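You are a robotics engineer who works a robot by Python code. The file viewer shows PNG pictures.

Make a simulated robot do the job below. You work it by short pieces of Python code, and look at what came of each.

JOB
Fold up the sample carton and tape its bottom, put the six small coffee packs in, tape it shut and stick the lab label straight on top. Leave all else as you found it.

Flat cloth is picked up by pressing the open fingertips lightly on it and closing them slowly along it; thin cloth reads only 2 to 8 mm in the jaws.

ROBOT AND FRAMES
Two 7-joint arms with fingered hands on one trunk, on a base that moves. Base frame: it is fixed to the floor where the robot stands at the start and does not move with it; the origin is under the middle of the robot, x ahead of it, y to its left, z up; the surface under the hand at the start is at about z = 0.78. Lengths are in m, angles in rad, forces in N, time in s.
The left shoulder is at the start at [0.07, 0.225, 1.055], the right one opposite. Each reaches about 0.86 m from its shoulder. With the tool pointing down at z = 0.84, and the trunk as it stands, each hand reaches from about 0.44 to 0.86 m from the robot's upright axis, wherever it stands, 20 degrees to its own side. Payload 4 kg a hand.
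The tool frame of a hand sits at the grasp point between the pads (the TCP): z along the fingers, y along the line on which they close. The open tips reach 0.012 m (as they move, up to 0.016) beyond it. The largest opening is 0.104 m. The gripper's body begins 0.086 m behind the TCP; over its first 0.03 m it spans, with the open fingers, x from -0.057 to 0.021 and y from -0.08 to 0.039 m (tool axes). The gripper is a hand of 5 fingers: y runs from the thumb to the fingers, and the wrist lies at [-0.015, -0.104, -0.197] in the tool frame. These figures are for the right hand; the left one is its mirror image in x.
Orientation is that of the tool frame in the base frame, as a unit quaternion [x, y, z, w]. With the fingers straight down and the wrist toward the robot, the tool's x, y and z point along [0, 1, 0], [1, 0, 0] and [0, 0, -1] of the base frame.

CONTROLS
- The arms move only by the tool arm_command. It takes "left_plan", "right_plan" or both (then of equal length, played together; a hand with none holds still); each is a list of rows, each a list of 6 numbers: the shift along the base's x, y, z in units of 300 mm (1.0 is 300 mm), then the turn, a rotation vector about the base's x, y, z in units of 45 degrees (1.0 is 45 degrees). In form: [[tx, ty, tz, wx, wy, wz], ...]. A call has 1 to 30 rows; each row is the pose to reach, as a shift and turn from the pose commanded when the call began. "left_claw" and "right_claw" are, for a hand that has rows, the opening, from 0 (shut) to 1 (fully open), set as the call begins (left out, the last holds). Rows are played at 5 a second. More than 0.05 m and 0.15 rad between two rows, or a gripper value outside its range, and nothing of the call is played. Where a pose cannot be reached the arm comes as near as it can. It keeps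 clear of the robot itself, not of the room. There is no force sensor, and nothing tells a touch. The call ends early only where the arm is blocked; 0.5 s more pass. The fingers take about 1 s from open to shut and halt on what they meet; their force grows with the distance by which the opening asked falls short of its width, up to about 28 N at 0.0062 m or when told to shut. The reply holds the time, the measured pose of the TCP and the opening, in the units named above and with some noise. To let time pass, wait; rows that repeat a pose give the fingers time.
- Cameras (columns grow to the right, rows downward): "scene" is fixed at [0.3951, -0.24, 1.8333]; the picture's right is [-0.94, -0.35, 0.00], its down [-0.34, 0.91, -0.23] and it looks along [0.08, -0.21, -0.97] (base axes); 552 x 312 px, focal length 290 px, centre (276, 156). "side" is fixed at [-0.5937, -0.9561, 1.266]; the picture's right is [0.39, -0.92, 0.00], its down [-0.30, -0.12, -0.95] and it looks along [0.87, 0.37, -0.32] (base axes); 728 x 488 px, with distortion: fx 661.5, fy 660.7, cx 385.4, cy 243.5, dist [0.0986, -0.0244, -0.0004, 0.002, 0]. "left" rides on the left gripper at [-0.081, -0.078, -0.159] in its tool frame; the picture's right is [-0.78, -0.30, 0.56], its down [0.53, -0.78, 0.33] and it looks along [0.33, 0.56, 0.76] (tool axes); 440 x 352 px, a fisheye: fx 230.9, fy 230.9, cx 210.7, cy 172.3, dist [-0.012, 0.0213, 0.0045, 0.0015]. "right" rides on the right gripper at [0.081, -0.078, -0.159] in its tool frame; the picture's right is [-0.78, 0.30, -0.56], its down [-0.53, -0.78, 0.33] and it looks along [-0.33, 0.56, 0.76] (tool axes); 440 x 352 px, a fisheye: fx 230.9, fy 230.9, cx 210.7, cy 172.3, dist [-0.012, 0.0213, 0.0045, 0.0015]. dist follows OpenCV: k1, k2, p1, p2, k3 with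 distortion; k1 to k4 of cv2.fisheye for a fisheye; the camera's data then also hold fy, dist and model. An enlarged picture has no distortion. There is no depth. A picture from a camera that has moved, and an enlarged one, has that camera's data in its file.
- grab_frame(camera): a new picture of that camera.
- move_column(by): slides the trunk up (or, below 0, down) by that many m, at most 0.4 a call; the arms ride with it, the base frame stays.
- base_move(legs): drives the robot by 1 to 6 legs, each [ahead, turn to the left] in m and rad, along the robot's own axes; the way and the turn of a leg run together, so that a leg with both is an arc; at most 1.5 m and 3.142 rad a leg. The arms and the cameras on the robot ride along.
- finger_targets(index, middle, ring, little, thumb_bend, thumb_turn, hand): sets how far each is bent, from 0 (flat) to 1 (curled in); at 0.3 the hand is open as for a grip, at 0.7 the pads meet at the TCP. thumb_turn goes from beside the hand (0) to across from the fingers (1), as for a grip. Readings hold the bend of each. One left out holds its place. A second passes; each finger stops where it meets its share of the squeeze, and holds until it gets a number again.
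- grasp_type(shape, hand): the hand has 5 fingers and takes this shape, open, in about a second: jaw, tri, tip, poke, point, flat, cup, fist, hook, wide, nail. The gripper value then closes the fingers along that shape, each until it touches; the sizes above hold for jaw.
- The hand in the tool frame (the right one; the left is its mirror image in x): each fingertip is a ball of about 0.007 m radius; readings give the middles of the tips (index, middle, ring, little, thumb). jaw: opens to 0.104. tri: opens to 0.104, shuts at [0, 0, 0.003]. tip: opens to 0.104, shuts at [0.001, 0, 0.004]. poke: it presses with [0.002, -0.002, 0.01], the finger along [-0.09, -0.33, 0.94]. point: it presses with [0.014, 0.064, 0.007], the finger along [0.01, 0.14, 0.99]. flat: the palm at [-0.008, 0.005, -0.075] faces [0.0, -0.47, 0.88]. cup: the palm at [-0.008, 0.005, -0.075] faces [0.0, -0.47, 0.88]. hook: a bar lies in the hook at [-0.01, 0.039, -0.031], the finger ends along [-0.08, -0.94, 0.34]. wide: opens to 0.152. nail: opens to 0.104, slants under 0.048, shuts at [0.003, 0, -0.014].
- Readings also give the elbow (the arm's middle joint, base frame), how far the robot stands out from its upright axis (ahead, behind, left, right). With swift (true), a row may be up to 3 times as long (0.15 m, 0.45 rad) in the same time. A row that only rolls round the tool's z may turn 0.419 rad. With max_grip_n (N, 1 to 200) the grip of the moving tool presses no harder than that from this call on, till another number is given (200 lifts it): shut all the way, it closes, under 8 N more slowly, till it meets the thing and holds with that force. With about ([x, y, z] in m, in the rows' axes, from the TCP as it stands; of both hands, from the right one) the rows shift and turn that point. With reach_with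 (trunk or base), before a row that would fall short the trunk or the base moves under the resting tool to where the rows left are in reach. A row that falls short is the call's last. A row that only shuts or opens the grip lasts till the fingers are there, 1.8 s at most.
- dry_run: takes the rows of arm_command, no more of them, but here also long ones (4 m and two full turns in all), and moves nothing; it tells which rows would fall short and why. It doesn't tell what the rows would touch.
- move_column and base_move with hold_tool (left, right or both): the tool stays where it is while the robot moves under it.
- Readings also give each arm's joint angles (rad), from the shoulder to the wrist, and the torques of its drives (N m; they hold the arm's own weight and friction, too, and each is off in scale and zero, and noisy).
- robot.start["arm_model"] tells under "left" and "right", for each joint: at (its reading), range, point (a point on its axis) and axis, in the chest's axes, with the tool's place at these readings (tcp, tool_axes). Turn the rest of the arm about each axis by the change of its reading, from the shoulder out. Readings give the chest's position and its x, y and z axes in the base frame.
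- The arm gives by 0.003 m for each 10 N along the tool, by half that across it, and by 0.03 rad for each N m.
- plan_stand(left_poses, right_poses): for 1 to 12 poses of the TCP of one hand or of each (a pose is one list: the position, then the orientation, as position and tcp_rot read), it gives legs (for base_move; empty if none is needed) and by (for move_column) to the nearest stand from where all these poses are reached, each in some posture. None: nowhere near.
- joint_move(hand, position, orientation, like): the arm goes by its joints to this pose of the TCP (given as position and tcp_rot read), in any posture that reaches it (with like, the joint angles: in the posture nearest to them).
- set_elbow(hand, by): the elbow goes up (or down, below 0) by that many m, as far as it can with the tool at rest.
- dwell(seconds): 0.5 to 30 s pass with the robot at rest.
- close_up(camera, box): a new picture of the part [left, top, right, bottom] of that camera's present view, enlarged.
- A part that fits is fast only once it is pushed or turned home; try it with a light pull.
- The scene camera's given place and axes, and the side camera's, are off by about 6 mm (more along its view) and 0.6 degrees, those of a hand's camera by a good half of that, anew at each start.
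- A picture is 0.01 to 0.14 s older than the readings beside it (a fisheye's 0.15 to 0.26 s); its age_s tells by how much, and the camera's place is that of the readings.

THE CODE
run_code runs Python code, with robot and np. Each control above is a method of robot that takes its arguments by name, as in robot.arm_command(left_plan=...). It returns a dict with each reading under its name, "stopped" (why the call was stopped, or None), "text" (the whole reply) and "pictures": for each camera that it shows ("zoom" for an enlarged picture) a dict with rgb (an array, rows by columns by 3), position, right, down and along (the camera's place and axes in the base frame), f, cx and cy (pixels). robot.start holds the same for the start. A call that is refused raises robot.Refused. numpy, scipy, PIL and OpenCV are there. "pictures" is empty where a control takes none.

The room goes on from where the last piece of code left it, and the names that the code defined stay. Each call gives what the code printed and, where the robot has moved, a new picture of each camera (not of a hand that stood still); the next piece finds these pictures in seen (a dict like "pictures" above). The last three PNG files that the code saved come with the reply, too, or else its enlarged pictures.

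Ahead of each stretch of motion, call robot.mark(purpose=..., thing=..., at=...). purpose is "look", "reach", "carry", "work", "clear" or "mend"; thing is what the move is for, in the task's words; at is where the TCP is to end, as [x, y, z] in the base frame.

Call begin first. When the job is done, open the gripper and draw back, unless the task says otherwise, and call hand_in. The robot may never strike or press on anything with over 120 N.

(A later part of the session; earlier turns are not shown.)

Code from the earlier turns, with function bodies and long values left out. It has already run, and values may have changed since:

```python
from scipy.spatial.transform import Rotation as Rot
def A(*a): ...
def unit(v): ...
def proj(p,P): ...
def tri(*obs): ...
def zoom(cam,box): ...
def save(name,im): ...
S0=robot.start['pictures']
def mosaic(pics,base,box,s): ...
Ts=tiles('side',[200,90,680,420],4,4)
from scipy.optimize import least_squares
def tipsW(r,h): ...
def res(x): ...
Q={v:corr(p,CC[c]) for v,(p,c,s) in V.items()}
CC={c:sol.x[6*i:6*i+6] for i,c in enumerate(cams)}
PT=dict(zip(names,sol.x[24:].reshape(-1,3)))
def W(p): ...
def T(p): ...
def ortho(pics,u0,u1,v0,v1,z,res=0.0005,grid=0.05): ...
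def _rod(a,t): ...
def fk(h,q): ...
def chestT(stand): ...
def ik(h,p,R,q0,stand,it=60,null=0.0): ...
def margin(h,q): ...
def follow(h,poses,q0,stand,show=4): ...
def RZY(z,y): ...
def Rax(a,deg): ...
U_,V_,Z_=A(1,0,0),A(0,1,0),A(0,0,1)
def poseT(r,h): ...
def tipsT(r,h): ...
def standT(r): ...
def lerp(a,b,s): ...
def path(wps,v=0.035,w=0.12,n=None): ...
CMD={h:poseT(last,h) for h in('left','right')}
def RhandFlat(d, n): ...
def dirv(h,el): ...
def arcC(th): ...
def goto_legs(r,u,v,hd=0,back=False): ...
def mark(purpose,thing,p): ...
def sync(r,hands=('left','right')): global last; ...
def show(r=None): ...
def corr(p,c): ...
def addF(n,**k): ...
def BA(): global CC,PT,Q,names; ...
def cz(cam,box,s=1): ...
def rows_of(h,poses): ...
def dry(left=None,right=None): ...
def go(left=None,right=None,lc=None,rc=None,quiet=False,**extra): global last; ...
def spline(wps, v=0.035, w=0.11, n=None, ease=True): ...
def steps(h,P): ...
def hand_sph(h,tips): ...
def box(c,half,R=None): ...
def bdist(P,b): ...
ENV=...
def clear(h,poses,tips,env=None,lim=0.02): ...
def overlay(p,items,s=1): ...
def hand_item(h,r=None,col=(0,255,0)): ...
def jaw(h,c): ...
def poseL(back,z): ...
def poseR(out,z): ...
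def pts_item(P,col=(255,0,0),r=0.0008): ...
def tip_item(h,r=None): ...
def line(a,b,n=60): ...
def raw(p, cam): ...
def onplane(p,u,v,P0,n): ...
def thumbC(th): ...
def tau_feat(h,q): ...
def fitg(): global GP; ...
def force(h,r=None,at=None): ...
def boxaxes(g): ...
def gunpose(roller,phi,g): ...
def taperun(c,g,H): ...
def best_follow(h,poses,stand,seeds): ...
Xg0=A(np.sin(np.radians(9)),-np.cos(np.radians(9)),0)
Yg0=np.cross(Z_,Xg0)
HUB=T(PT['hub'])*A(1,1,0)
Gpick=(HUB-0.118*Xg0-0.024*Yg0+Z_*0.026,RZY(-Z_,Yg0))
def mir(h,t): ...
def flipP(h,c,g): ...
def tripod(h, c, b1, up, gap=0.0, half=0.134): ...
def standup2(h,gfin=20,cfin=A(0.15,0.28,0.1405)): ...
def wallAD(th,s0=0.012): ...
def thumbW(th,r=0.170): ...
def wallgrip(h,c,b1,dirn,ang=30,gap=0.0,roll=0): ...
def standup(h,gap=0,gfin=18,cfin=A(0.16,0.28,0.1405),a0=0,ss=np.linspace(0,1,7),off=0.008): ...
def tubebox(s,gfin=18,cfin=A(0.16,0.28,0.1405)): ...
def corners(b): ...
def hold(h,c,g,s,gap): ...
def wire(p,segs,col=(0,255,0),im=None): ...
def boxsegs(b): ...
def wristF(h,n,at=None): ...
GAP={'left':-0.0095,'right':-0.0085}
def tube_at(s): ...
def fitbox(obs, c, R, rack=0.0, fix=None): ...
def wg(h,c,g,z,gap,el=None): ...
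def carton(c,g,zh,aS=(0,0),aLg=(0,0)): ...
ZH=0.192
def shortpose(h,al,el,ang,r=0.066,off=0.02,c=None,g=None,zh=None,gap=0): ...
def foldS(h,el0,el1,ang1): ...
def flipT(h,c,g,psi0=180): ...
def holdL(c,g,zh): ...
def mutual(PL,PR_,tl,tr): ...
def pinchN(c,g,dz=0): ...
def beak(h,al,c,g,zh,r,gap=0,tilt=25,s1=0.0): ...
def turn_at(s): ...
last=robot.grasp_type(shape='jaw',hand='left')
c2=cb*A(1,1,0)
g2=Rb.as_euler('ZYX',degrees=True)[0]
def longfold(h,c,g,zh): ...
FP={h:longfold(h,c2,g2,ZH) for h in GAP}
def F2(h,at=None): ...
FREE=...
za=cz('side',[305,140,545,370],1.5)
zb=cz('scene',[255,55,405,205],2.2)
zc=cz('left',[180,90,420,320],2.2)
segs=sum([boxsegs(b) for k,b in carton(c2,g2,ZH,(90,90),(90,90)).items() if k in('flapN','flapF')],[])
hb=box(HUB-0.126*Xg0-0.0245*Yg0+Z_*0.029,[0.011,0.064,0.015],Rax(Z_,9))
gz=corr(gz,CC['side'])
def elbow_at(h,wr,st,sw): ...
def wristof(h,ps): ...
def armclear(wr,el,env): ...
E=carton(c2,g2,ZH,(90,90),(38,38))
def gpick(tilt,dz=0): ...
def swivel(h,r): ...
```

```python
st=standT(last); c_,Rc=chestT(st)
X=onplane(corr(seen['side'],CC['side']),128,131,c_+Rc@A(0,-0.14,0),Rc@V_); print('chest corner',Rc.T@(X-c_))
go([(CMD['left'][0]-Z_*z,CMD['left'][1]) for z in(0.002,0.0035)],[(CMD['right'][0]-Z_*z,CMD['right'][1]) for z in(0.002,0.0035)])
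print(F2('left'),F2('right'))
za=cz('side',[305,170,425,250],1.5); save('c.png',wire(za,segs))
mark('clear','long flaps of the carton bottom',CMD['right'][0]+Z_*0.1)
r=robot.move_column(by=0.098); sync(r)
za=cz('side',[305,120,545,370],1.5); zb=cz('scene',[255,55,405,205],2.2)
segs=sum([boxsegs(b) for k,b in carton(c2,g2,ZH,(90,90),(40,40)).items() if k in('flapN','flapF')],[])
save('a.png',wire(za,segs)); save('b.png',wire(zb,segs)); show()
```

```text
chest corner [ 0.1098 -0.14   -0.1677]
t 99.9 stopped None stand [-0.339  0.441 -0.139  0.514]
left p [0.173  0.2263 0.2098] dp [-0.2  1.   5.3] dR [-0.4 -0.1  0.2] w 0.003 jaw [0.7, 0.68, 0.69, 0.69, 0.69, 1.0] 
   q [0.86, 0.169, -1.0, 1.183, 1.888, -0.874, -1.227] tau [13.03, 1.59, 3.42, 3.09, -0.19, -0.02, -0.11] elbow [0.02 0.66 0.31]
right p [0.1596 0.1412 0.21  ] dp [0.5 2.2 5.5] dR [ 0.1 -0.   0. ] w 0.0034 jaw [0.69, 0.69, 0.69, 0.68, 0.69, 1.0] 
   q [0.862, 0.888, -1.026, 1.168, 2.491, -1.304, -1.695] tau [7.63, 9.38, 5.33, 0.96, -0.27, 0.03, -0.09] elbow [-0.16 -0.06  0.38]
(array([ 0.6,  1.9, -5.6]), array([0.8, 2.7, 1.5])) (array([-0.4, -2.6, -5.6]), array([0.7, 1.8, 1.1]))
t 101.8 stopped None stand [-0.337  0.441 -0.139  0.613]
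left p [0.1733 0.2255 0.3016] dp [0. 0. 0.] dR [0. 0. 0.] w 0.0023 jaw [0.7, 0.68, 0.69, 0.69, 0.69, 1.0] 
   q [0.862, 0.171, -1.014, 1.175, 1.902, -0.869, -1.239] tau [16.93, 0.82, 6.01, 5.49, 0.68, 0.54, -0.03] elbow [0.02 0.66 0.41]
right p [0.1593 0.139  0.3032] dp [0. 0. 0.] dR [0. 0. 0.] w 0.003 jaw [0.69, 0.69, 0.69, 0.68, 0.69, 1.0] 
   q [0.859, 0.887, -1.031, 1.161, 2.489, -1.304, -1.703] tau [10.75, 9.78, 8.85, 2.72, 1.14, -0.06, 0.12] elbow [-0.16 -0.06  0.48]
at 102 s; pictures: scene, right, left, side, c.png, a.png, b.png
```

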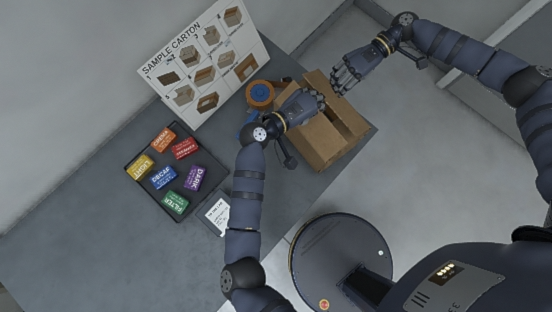

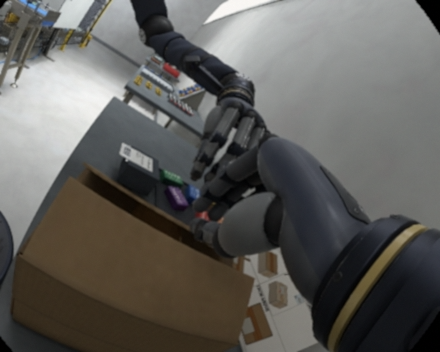

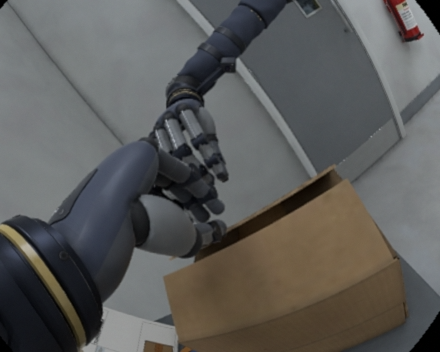

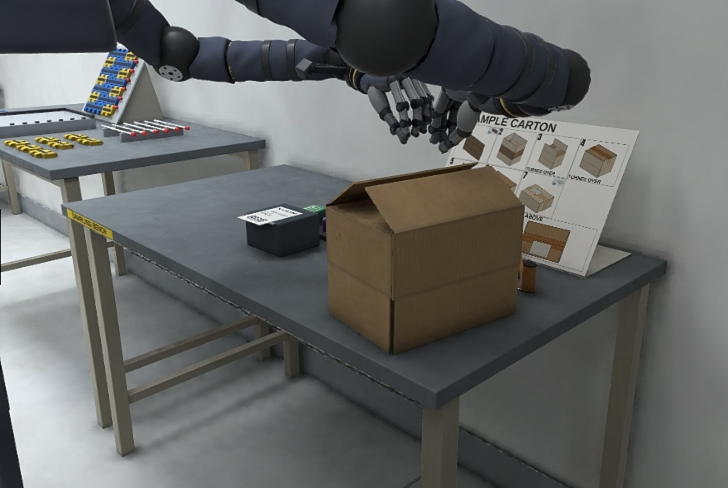

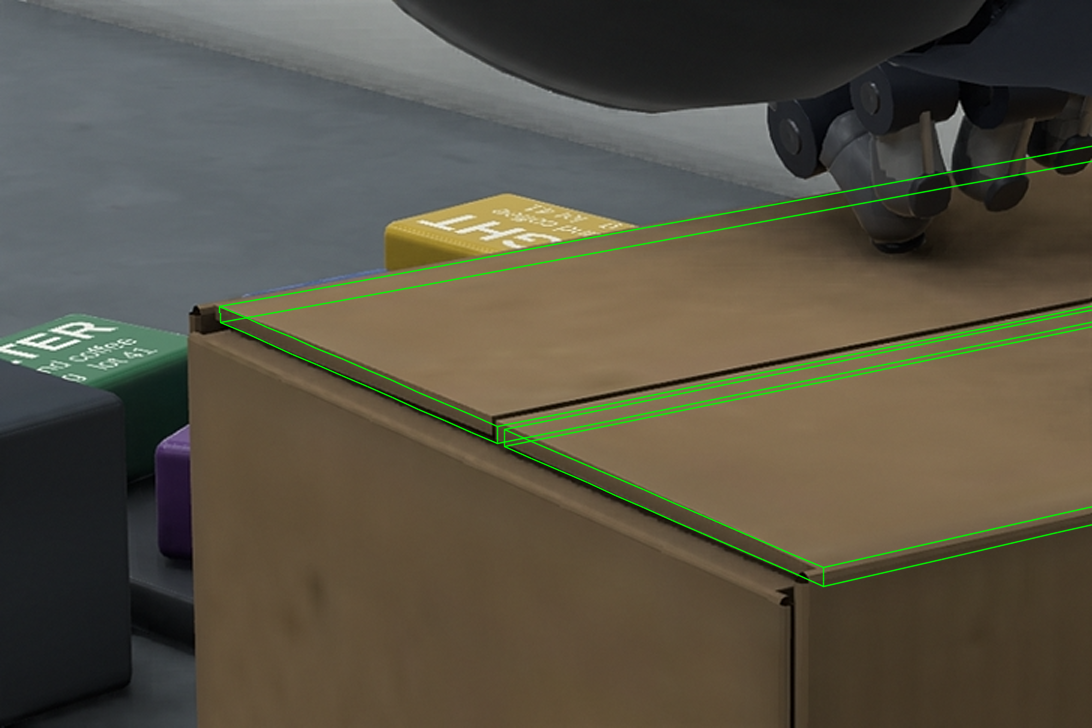

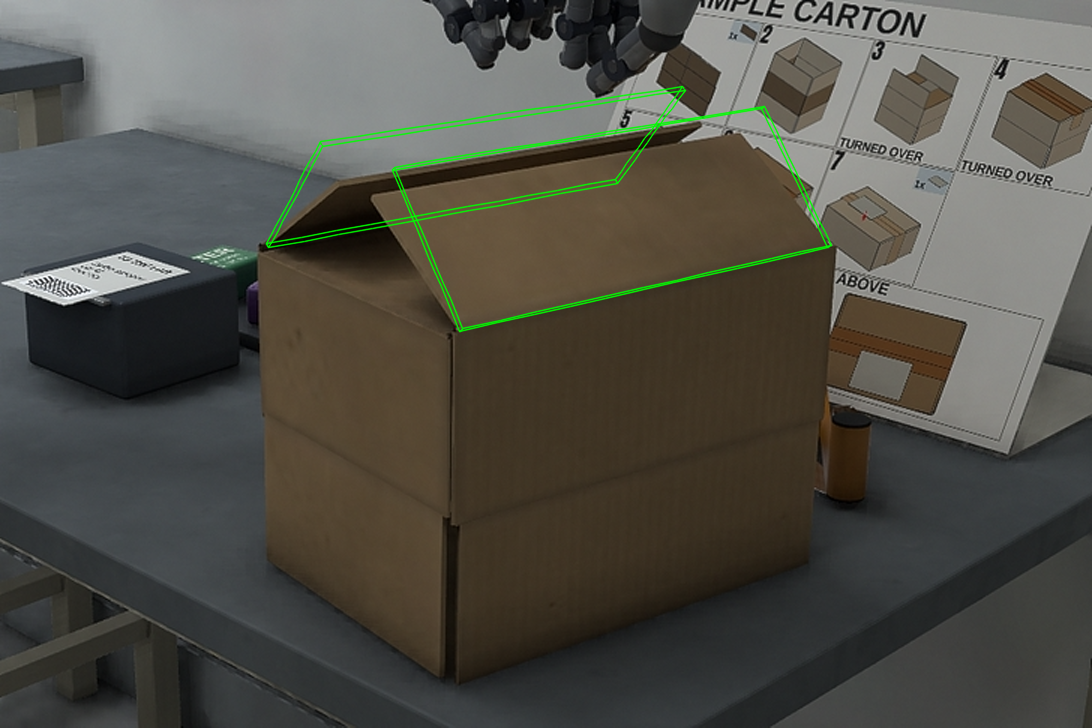

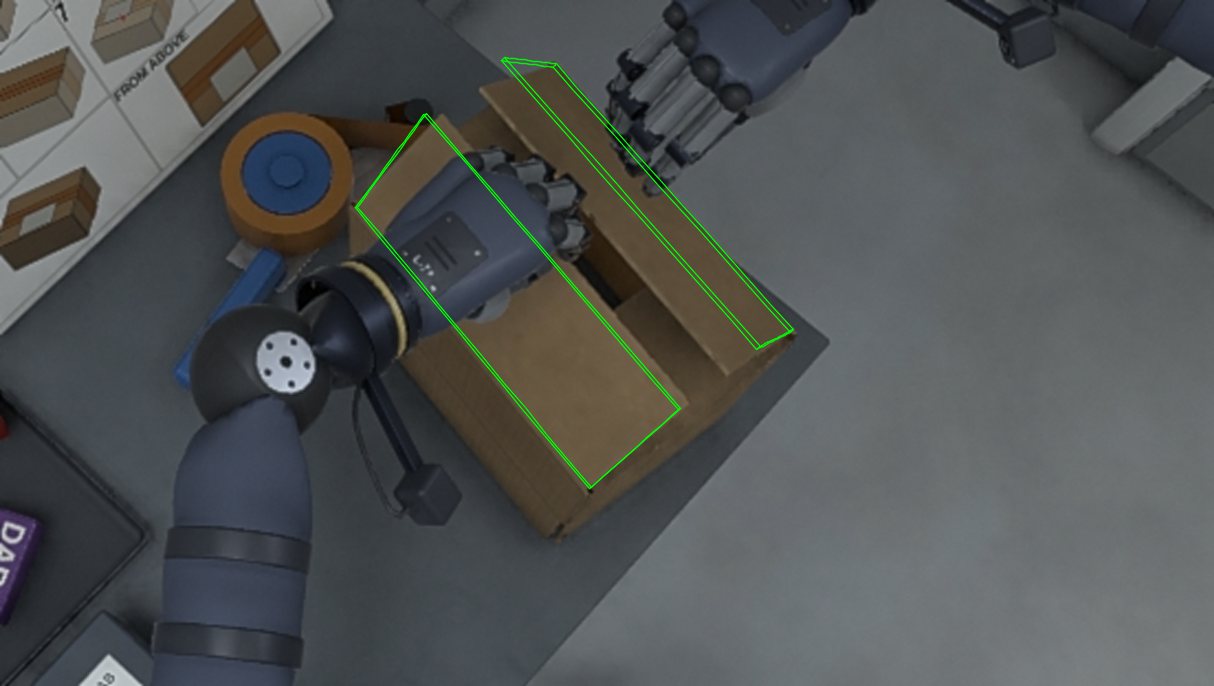

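```python
E=carton(c2,g2,ZH,(90,90),(55,55)); TILT=16
ENV['gun']=box([0.421,0.19,0.027],[0.056,0.082,0.028]); ENV['handle']=box(HUB-0.125*Xg0-0.026*Yg0+Z_*0.028,[0.0095,0.063,0.015],Rax(Z_,9))
for du in(0.13,0.15,0.17):
    st=(-0.337+du,0.441-0.14*du,-0.139,0.613); wr=wristof('right',gpick(TILT))
    print(du,[ (round(elbow_at('right',wr,st,sw)[1],3),armclear(wr,elbow_at('right',wr,st,sw)[0],E)[0]) for sw in(60,80)])
mark('reach','tape gun',gpick(TILT)[0])
r=robot.base_move(legs=[[0.16,0]]); sync(r); show()
waitL=(A(0.19,0.50,0.34),RZY(-Z_*0.9-V_*0.4,A(0.25,-1,0)))
PL=spline([CMD['left'],waitL],n=16)
PRr=spline([CMD['right'],(A(0.365,0.25,0.29),lerp(CMD['right'],gpick(TILT),0.5)[1]),gpick(TILT,0.16),gpick(TILT,0.075)],n=22)
print(steps('left',PL),steps('right',PRr)); mutual(PL,PRr,jaw('left',0.5),jaw('right',0.55)); clear('right',PRr,jaw('right',0.55),{**ENV,**E}); clear('left',PL,jaw('left',0.5),{**ENV,**E})
dry(PL,PRr+[gpick(TILT)])
```

```text
0.13 [(np.float64(0.632), 0.041), (np.float64(0.632), 0.042)]
0.15 [(np.float64(0.616), 0.039), (np.float64(0.616), 0.041)]
0.17 [(np.float64(0.602), 0.032), (np.float64(0.602), 0.04)]
t 103.7 stopped None stand [-0.176  0.42  -0.135  0.613]
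left p [0.3346 0.2056 0.3002] dp [0. 0. 0.] dR [0. 0. 0.] w 0.0023 jaw [0.7, 0.68, 0.69, 0.69, 0.69, 1.0] 
   q [0.862, 0.171, -1.014, 1.175, 1.902, -0.867, -1.239] tau [16.42, -0.34, 5.63, 4.83, 0.89, 0.31, -0.04] elbow [0.18 0.64 0.41]
right p [0.3217 0.1183 0.3014] dp [0. 0. 0.] dR [0. 0. 0.] w 0.003 jaw [0.69, 0.69, 0.69, 0.68, 0.69, 1.0] 
   q [0.86, 0.887, -1.031, 1.162, 2.491, -1.304, -1.703] tau [10.42, 8.51, 8.62, 2.2, 1.11, -0.17, 0.09] elbow [ 0.   -0.08  0.47]
(np.float64(0.0253), 0.034) (np.float64(0.0216), 0.099)
hand to hand (0.012, 0)
right clearance {}
left clearance {}
every row is in reach
left fingertips at the last pose, as now bent (base frame): [[0.511, -0.335, 1.123], [0.528, -0.339, 1.121], [0.545, -0.34, 1.123], [0.561, -0.339, 1.133], [0.519, -0.319, 1.116]]
right fingertips at the last pose, as now bent (base frame): [[0.634, -0.546, 0.805], [0.629, -0.562, 0.805], [0.628, -0.578, 0.809], [0.629, -0.595, 0.82], [0.615, -0.547, 0.811]]
at 104 s; pictures: scene, right, left, side
```

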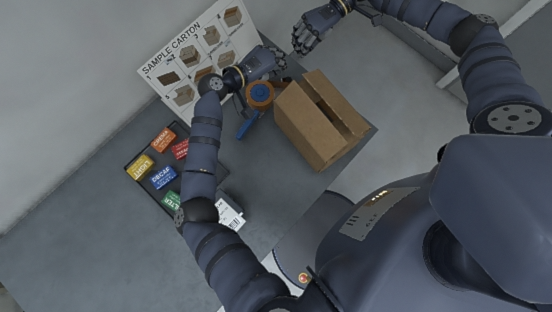

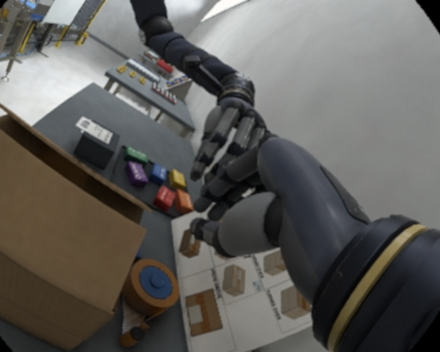

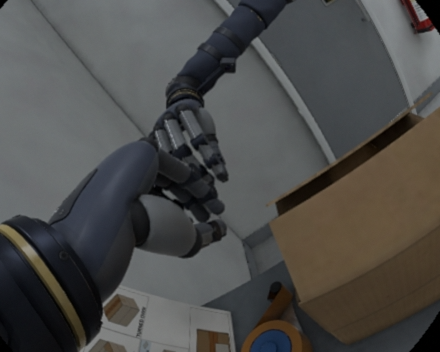

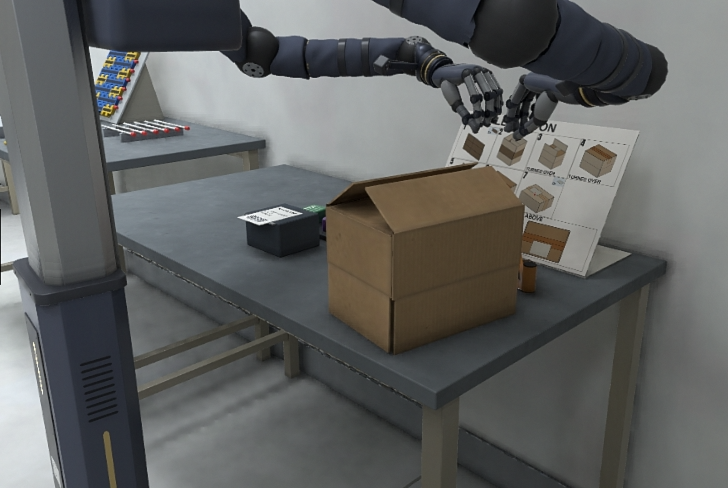

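```python
go(PL,PRr,lc=0.5,rc=0.55)
wr=wristof('right',poseT(last,'right')); print(swivel('right',last),armclear(wr-Z_*0.075,T(last['right_elbow'])-Z_*0.04,E))
for h in GAP: FREE.append((h,last[h+'_joint angles'],last[h+'_joint torques']))
zc=cz('right',[110,110,330,330],2.5); zb=cz('scene',[215,60,325,160],2)
save('a.png',overlay({**zc,'rgb':wire(zc,boxsegs(ENV['handle']))},[tip_item('right')])); save('b.png',overlay(zb,[tip_item('right')]))
```

```text
t 108.5 stopped None stand [-0.179  0.419 -0.135  0.611]
left p [0.1884 0.501  0.3431] dp [-1.6  1.   3.1] dR [ 0.1  0.2 -0.2] w 0.0486 jaw [0.5, 0.5, 0.5, 0.5, 0.52, 1.0] 
   q [0.525, 1.326, -0.96, 2.327, 1.735, -0.466, -0.583] tau [7.1, 9.04, 6.01, 2.69, 0.29, 0.99, -0.09] elbow [0.02 0.94 0.53]
right p [0.3718 0.3324 0.1071] dp [-2.7 -1.5  2.6] dR [-0.3  0.  -0. ] w 0.0577 jaw [0.48, 0.48, 0.48, 0.48, 0.47, 1.0] 
   q [1.117, 0.192, -1.785, 1.121, 0.944, -0.883, 0.93] tau [12.48, -1.36, 7.3, 1.56, -0.35, 0.3, 0.11] elbow [0.14 0.1  0.46]
(np.float64(0.003952899225779167), 90) (0.041, 'flapF')
at 108 s; pictures: scene, right, left, side, a.png, b.png
```

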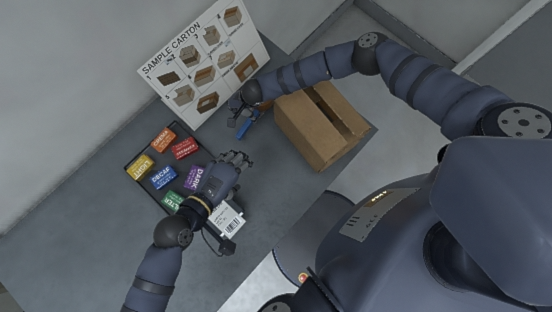

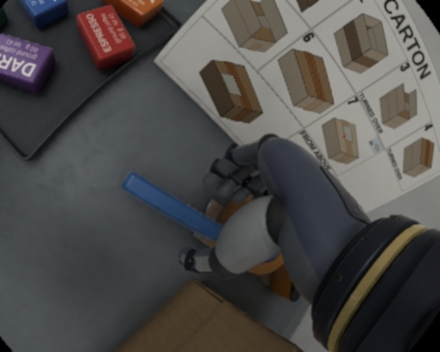

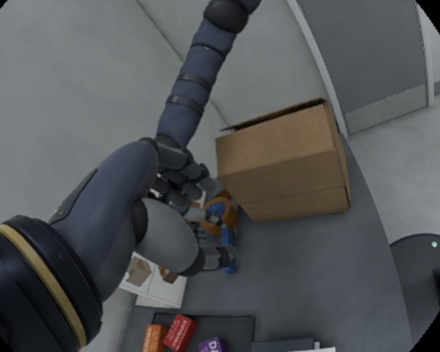

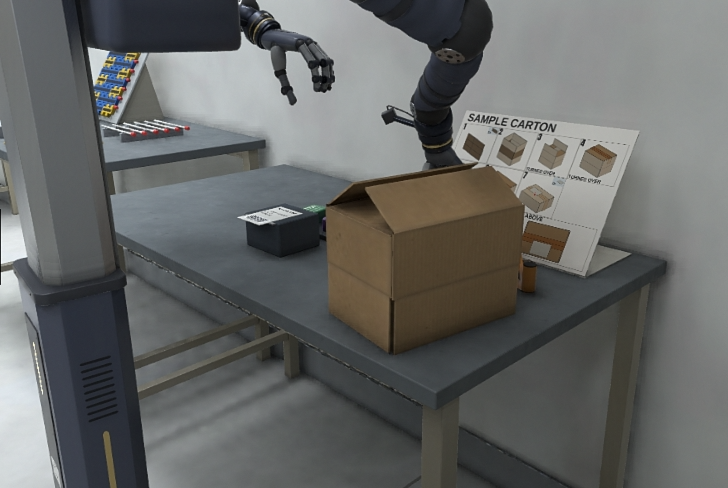

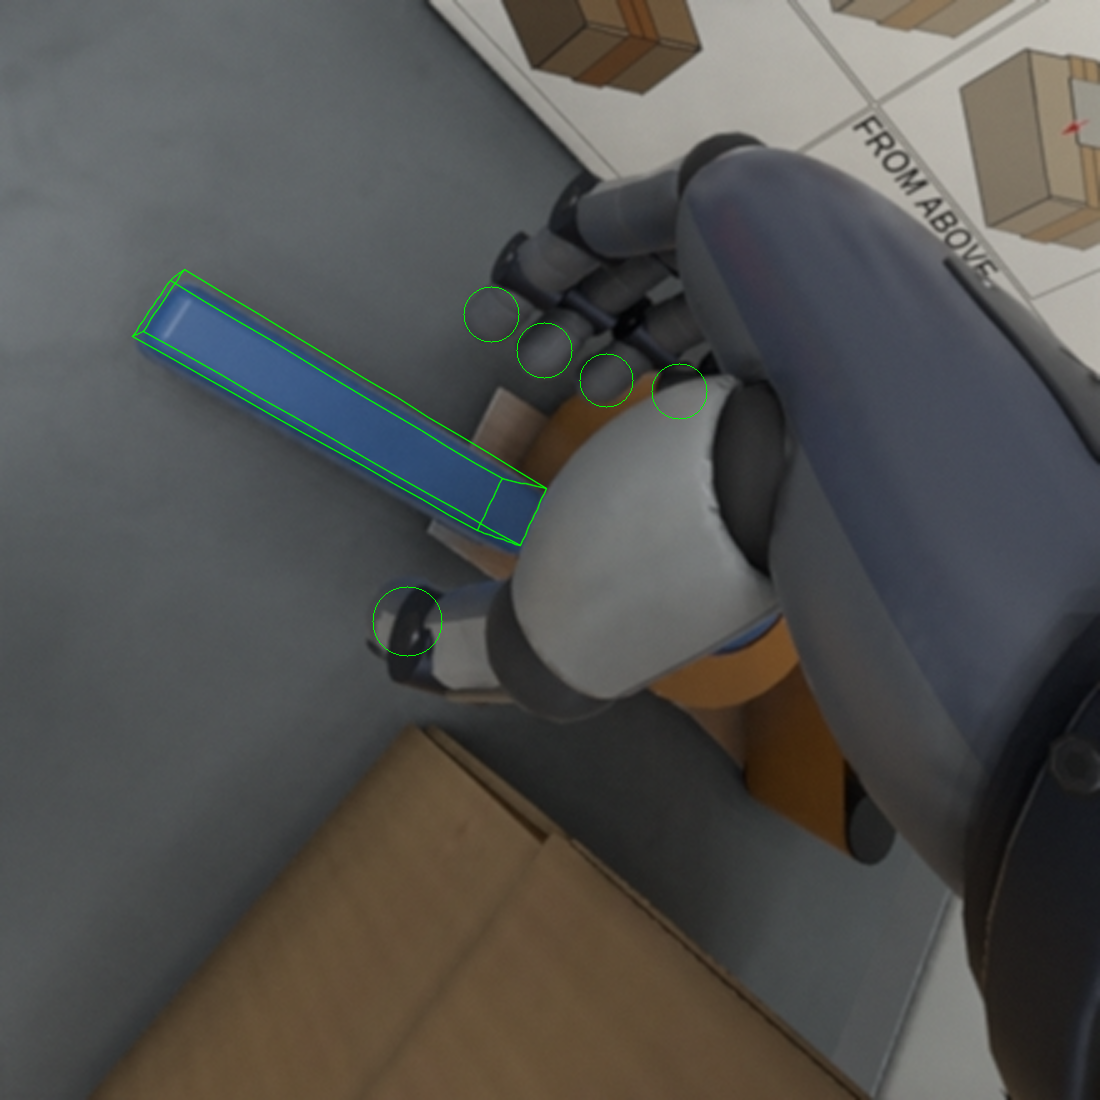

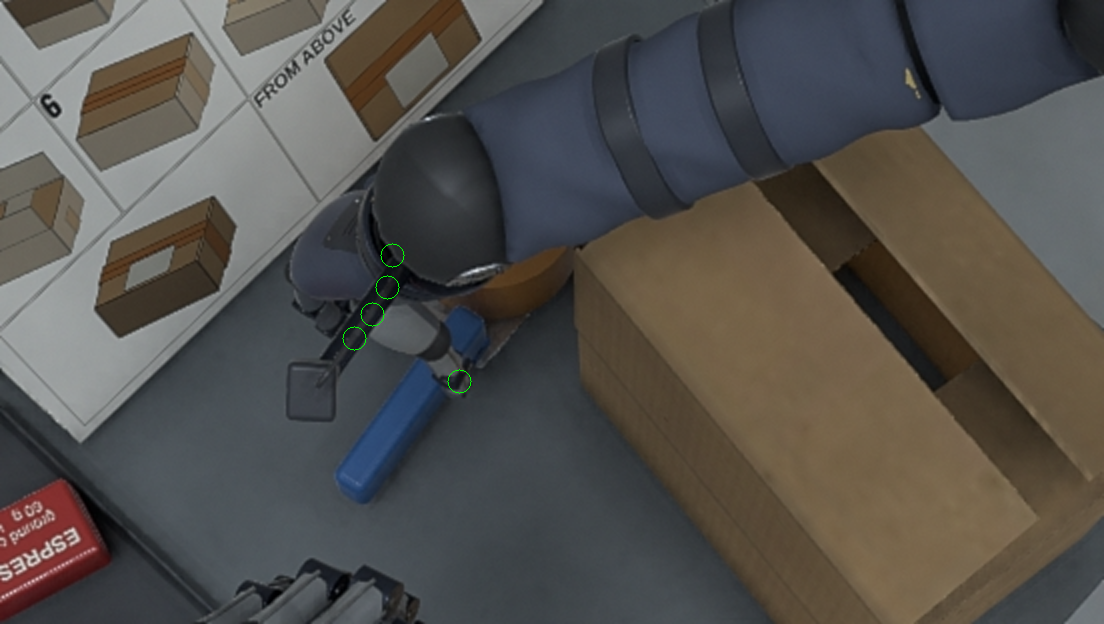

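```python
gp=gpick(TILT); gp=(gp[0]+A(0.001,0.0015,-0.001),gp[1])
go(None,[(gp[0]+Z_*z,gp[1]) for z in(0.06,0.04,0.022,0.009,0.002,0)],rc=0.48,quiet=True)
go(None,[gp]*3,rc=0.0)
GRASP=poseT(last,'right'); print(tipsT(last,'right'))
mark('carry','tape gun',A(0.36,0.15,0.38))
go(None,[(gp[0]+Z_*z,gp[1]) for z in(0.003,0.009,0.016,0.022)])
print(F2('right'),tipsT(last,'right'))
zc=cz('right',[110,110,350,350],2.5); zb=cz('left',[170,170,290,290],2.2); za=cz('side',[490,225,570,305],1.5)
save('a.png',zc['rgb']); save('b.png',zb['rgb']); save('c.png',overlay(za,[pts_item([T(PT['roller']),T(PT['roller'])+Z_*0.022])]))
```

```text
t 112.1 stopped None stand [-0.178  0.421 -0.135  0.613]
left p [0.1885 0.5009 0.3431] dp [-1.5  0.9  3.1] dR [ 0.1  0.2 -0.2] w 0.0486 jaw [0.5, 0.5, 0.5, 0.5, 0.52, 1.0] 
   q [0.524, 1.325, -0.962, 2.323, 1.735, -0.464, -0.586] tau [6.54, 9.81, 6.07, 3.48, 0.33, 0.94, -0.01] elbow [0.02 0.94 0.53]
right p [0.3754 0.3352 0.0297] dp [-0.1 -0.2  1.2] dR [-0.3 -0.1  0.1] w 0.0158 jaw [0.65, 0.65, 0.66, 0.69, 0.61, 1.0] 
   q [0.976, 0.045, -1.799, 0.764, 0.969, -0.703, 0.798] tau [11.36, -4.13, 4.94, 0.81, -0.11, 0.13, 0.14] elbow [0.13 0.15 0.42]
[[0.3865 0.3448 0.0219]
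 [0.3895 0.3263 0.0235]
 [0.3937 0.3104 0.0259]
 [0.3965 0.2945 0.0384]
 [0.3571 0.3328 0.0321]]
t 113.4 stopped None stand [-0.178  0.421 -0.135  0.613]
left p [0.1888 0.5009 0.343 ] dp [-1.2  0.9  3. ] dR [ 0.1  0.2 -0.2] w 0.0486 jaw [0.5, 0.5, 0.5, 0.5, 0.52, 1.0] 
   q [0.524, 1.325, -0.962, 2.323, 1.735, -0.464, -0.586] tau [6.92, 10.02, 5.93, 3.19, 0.21, 0.88, 0.0] elbow [0.02 0.94 0.53]
right p [0.3722 0.3372 0.0517] dp [-3.3  1.8  1.2] dR [-0.   0.3  0.1] w 0.0144 jaw [0.65, 0.64, 0.65, 0.68, 0.61, 1.0] 
   q [1.014, 0.096, -1.791, 0.888, 0.948, -0.764, 0.846] tau [13.69, -3.64, 7.2, 1.17, -0.26, 0.22, 0.05] elbow [0.14 0.14 0.44]
(array([-0.5, -0.3,  0.7]), array([1.1, 0.8, 4.1])) [[0.3832 0.3468 0.0439]
 [0.3864 0.3281 0.0444]
 [0.3905 0.3124 0.0477]
 [0.3933 0.2965 0.0601]
 [0.3557 0.3349 0.0545]]
at 113 s; pictures: scene, right, side, a.png, b.png, c.png
```

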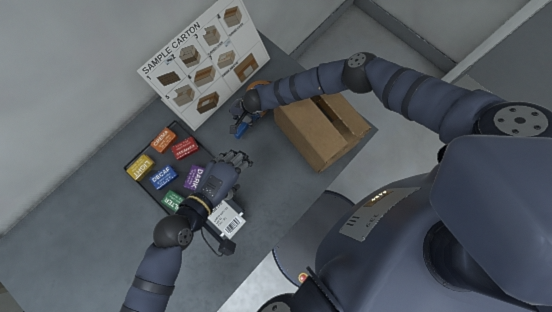

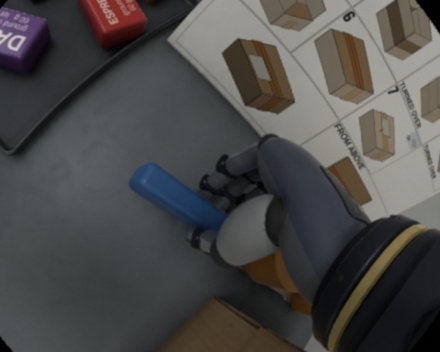

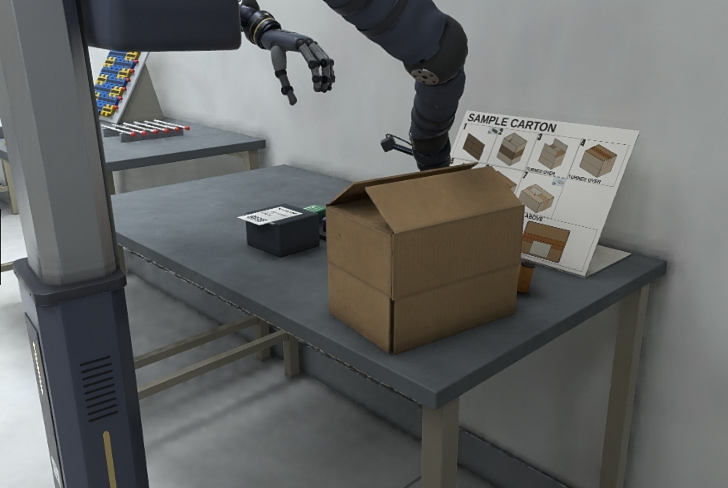

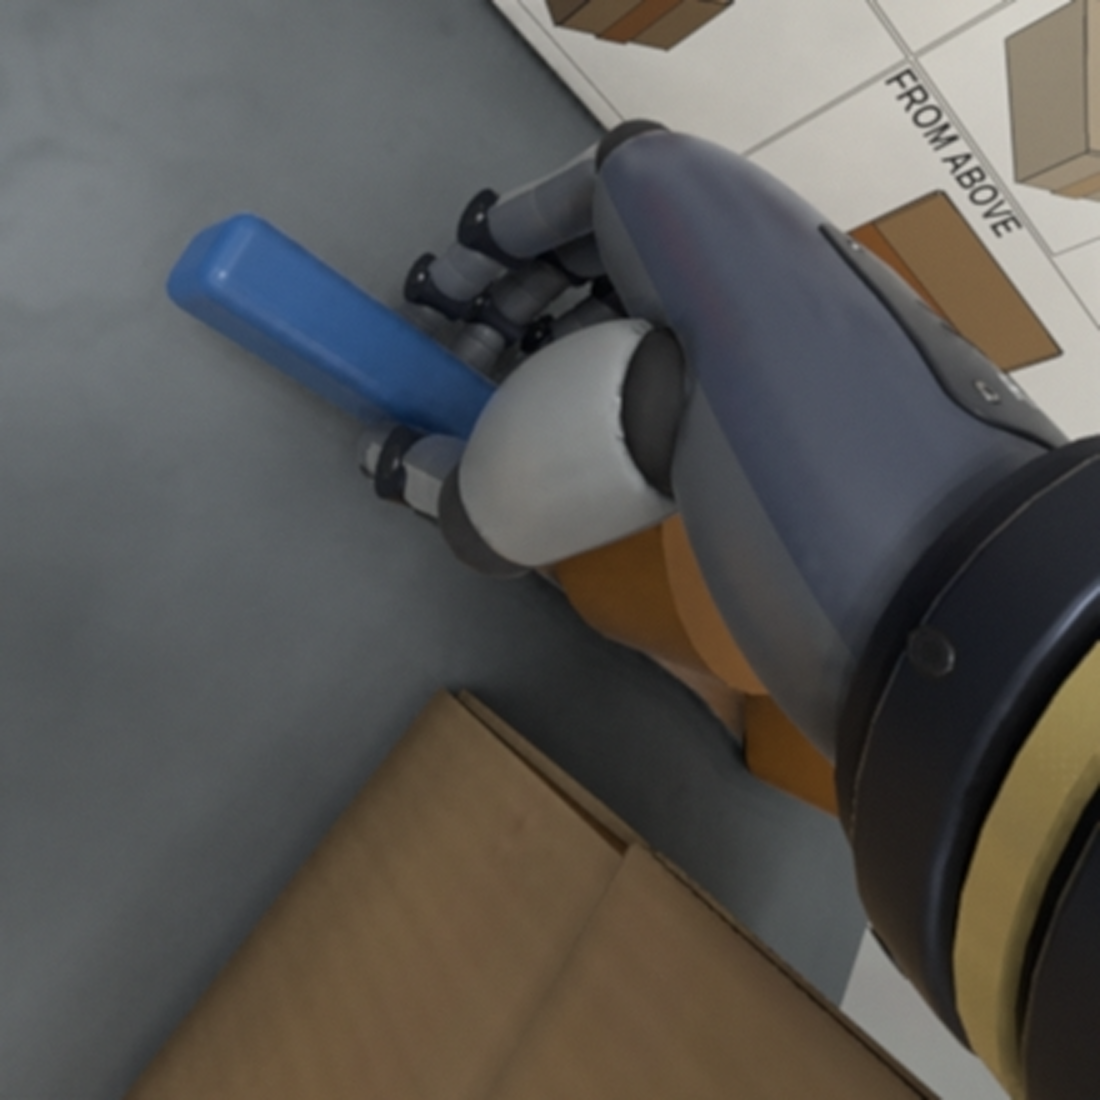

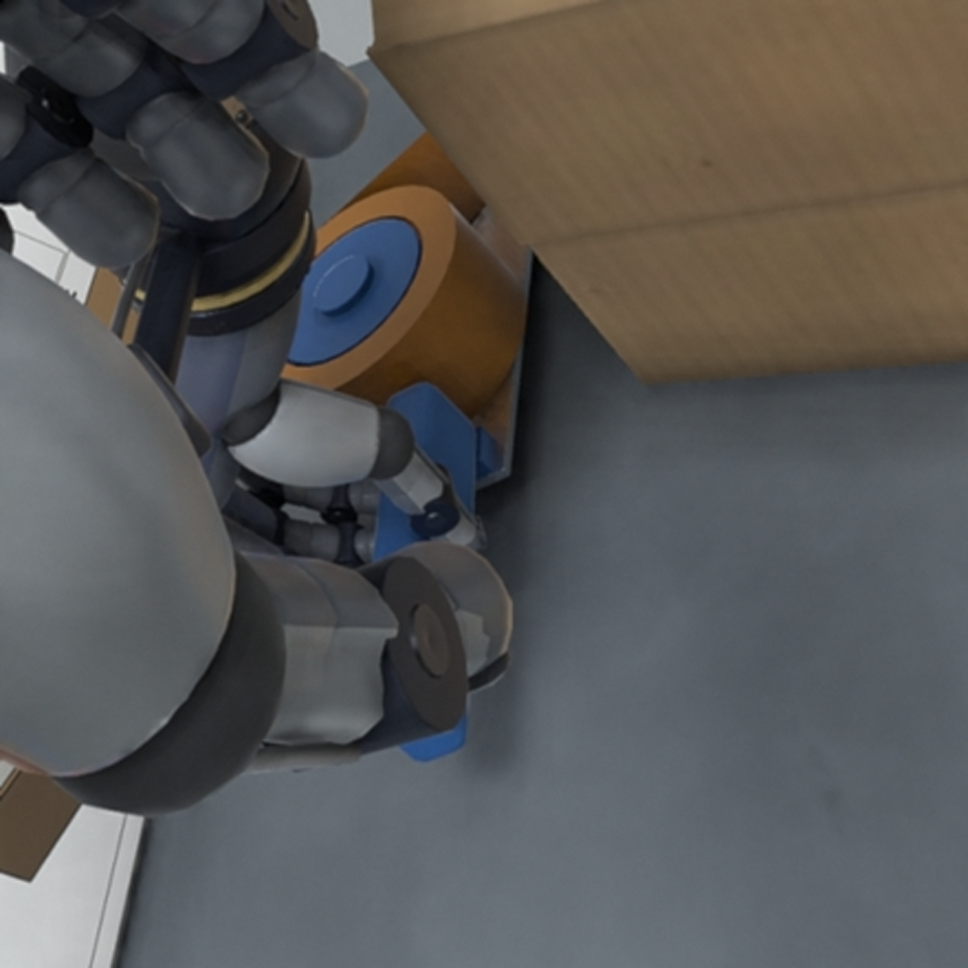

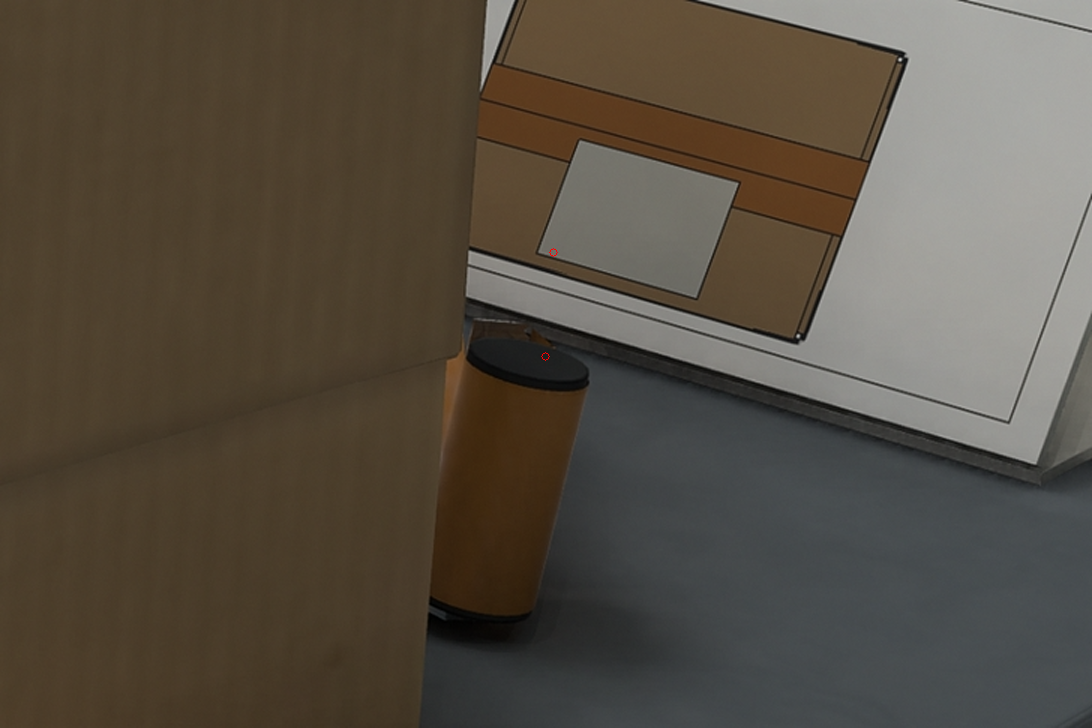

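```python
RG0=Rot.from_matrix(np.array([Xg0,Yg0,Z_]).T)
def toG(P): return RG0.inv().apply(P-HUB)
GP_={k:toG(T(PT[k])) for k in('hub','roller','plateN','plateF','blade')}; print(GP_)
ROL=A(GP_['roller'][0],GP_['roller'][1],0.029); RR0=0.012
def circ(c,r,n=24): t=np.linspace(0,2*np.pi,n+1); P=np.array(c)+r*np.stack([np.cos(t),np.sin(t),0*t],1); return list(zip(P[:-1],P[1:]))
HB=box([-0.125,-0.027,0.028],[0.063,0.0095,0.015])
GSEG=circ([0,0,0.0535],0.0545)+circ([0,0,0.005],0.0545)+circ([0,0,0.057],0.014,10)+circ([ROL[0],ROL[1],0.0545],RR0,12)+circ([ROL[0],ROL[1],0.001],RR0,12)+boxsegs(HB)+[(GP_['plateN'],GP_['plateF']),(GP_['blade'],GP_['blade']*A(1,1,0.1))]
def gsegs(G): return [(G[0]+G[1].apply(a),G[0]+G[1].apply(b)) for a,b in GSEG]
def fitgun(obs,G,prior=None):
    def mk(x): 
        R=Rot.from_rotvec(x[3:]); piv=G[0]+G[1].apply([-0.11,-0.027,0.028]); return (piv+x[:3]+R.apply(G[0]-piv),R*G[1])
    def res(x):
        g=mk(x); o=[]
        for p,uv,B in obs:
            Xw=W(g[0]+g[1].apply(B)); dz=(Xw-p['position'])@p['along']; o+=list((proj(p,Xw)[0]-uv)*dz/p['f']/0.0015)
        return np.r_[o,x[:3]/0.004,x[3:]/0.3]
    s=least_squares(res,np.zeros(6),loss='soft_l1',x_scale=0.01); print('shift mm',(s.x[:3]*1000).round(1),'rot deg',np.degrees(s.x[3:]).round(1),'res mm',(s.fun[:-6]*1.5).round(1)); return mk(s.x)
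def rel(a,b): return (a[1].inv().apply(b[0]-a[0]),a[1].inv()*b[1])
def mul(a,b): return (a[0]+a[1].apply(b[0]),a[1]*b[1])
def inv(a): return (-a[1].inv().apply(a[0]),a[1].inv())
GIN=rel(GRASP,(HUB,RG0)); GIN0=GIN
G=mul(poseT(last,'right'),GIN)
obs=[(za,(528,361),GP_['roller']),(za,(481,606),A(ROL[0],ROL[1],0.001)),(zb,(343,281),GP_['hub']),(zb,(506,472),GP_['plateN']),(zc,(232,243),A(-0.185,-0.027,0.042))]
G=fitgun(obs,G); GIN=rel(poseT(last,'right'),G)
print('gun axes in tool',GIN[1].as_matrix().T,'roller in tool',GIN[0]+GIN[1].apply(ROL))
save('a.png',wire(zc,gsegs(G))); save('b.png',wire(zb,gsegs(G))); save('c.png',wire(za,gsegs(G)))
```

```text
{'hub': array([0.   , 0.   , 0.057]), 'roller': array([ 0.1053, -0.0597,  0.0548]), 'plateN': array([-0.074 , -0.0419,  0.003 ]), 'plateF': array([-0.0746,  0.0134,  0.0023]), 'blade': array([ 0.094 , -0.0336,  0.0533])}
shift mm [ 1.4 -1.  -5.5] rot deg [ 3.8  5.1 -1.7] res mm [ 0.1 -0.2 -0.6  0.7 -0.5 -0.2 -0.5 -0.8 -0.7  0.1]
gun axes in tool [[-0.9959 -0.0104  0.0901]
 [-0.0281  0.9799 -0.1974]
 [-0.0863 -0.1992 -0.9762]] roller in tool [-0.2258 -0.0333  0.0321]
at 113 s; pictures: a.png, b.png, c.png
```

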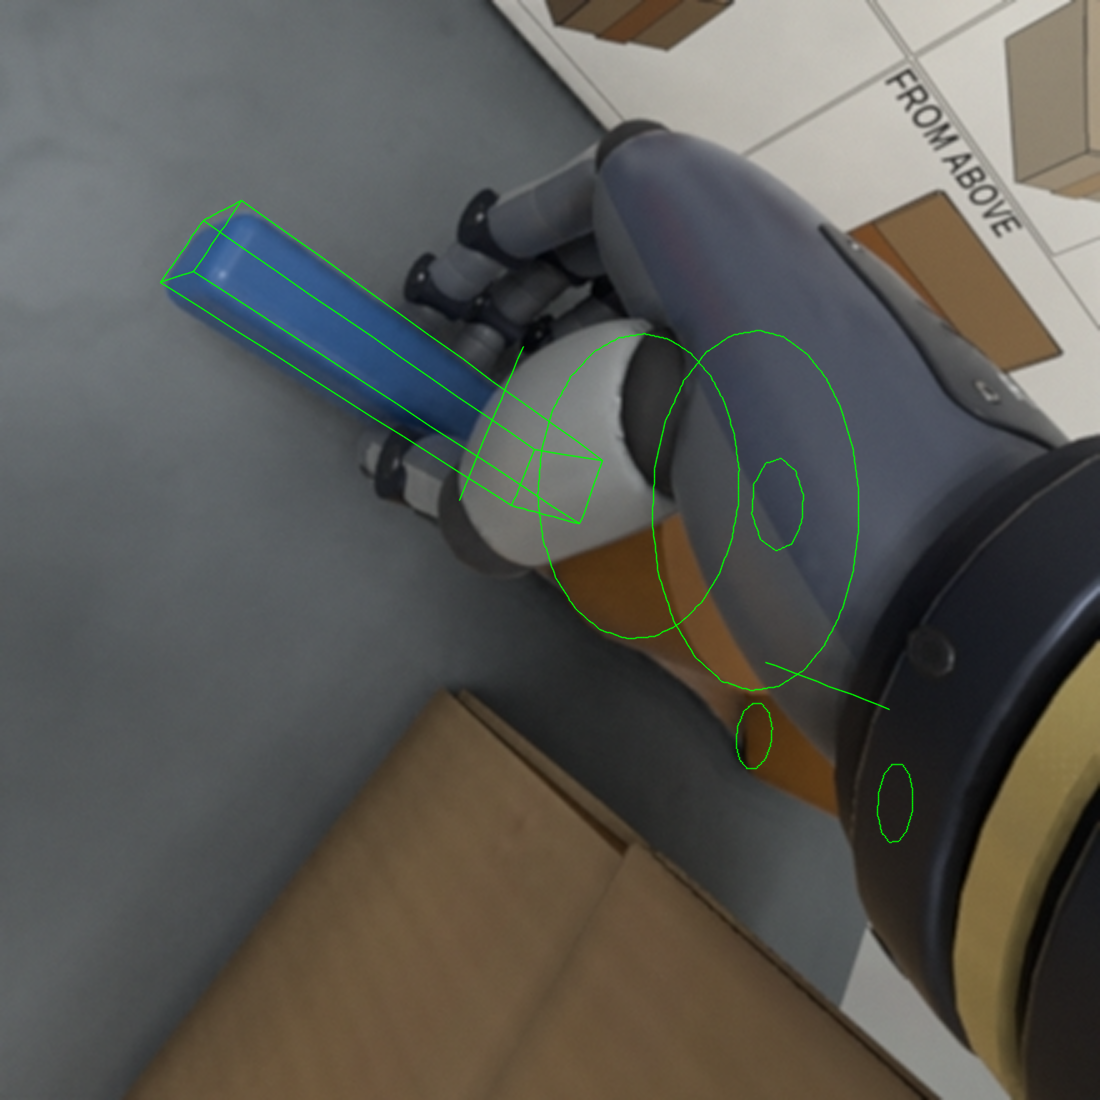

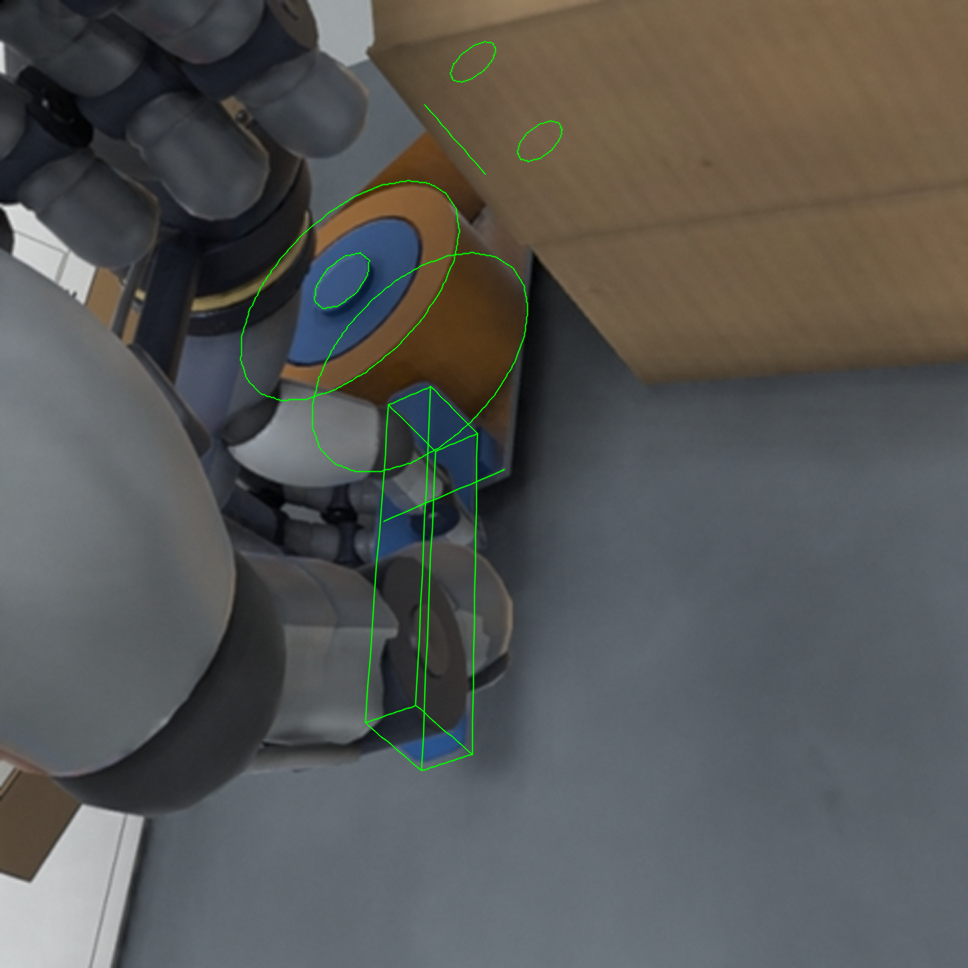

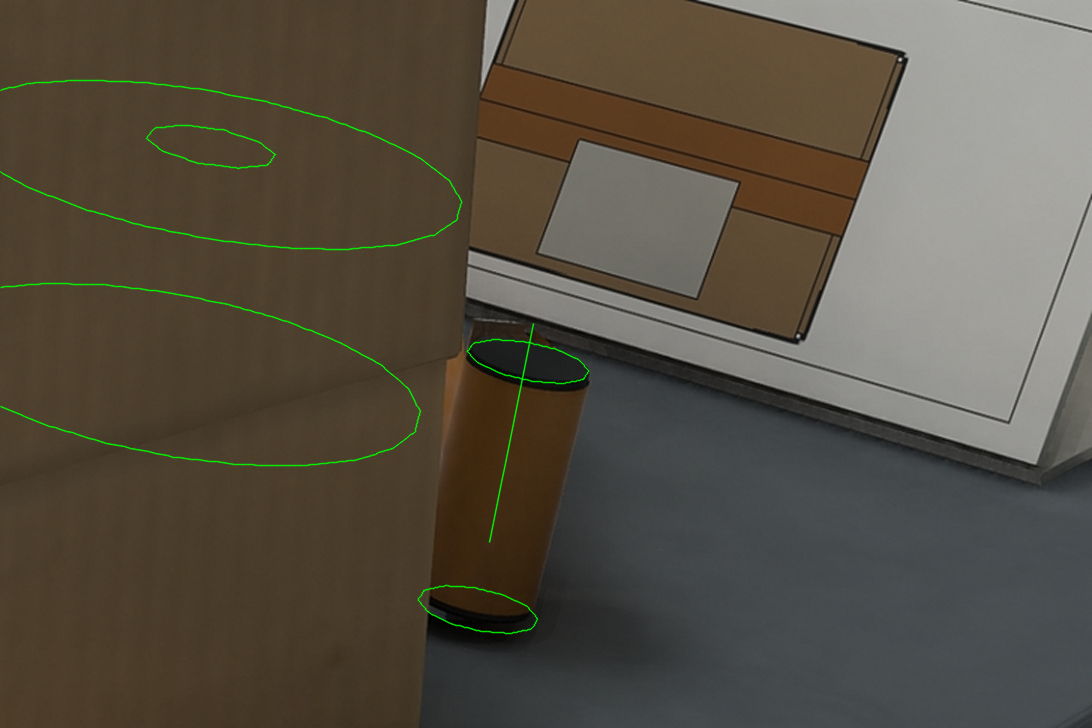

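```python
print('now',G[1].inv().apply(tipsT(last,'right')-G[0]))
print('at grasp',toG(GRASP[0]+GRASP[1].apply(np.array(last['right_fingertips']))))
zb=cz('left',[205,218,250,252],2.2); zc=cz('right',[165,170,255,260],2.2)
save('a.png',overlay({**zb,'rgb':wire(zb,gsegs(G))},[tip_item('right')])); save('b.png',overlay({**zc,'rgb':wire(zc,gsegs(G))},[tip_item('right')]))
print(np.array(last['right_joint torques'])-tau_feat('right',np.array(last['right_joint angles']))@GP)
```

```text
now [[-0.1303 -0.0143  0.0268]
 [-0.1115 -0.0135  0.0289]
 [-0.0958 -0.0119  0.0337]
 [-0.0807 -0.0122  0.0475]
 [-0.1228 -0.0438  0.0355]]
at grasp [[-0.1288 -0.0125  0.0219]
 [-0.1098 -0.0122  0.0225]
 [-0.0937 -0.0107  0.0259]
 [-0.0776 -0.0104  0.0384]
 [-0.1214 -0.0415  0.0324]]
[-3.9058 -1.6065  2.2572 -0.2116 -0.0027 -0.1571  0.0383]
at 113 s; pictures: a.png, b.png
```

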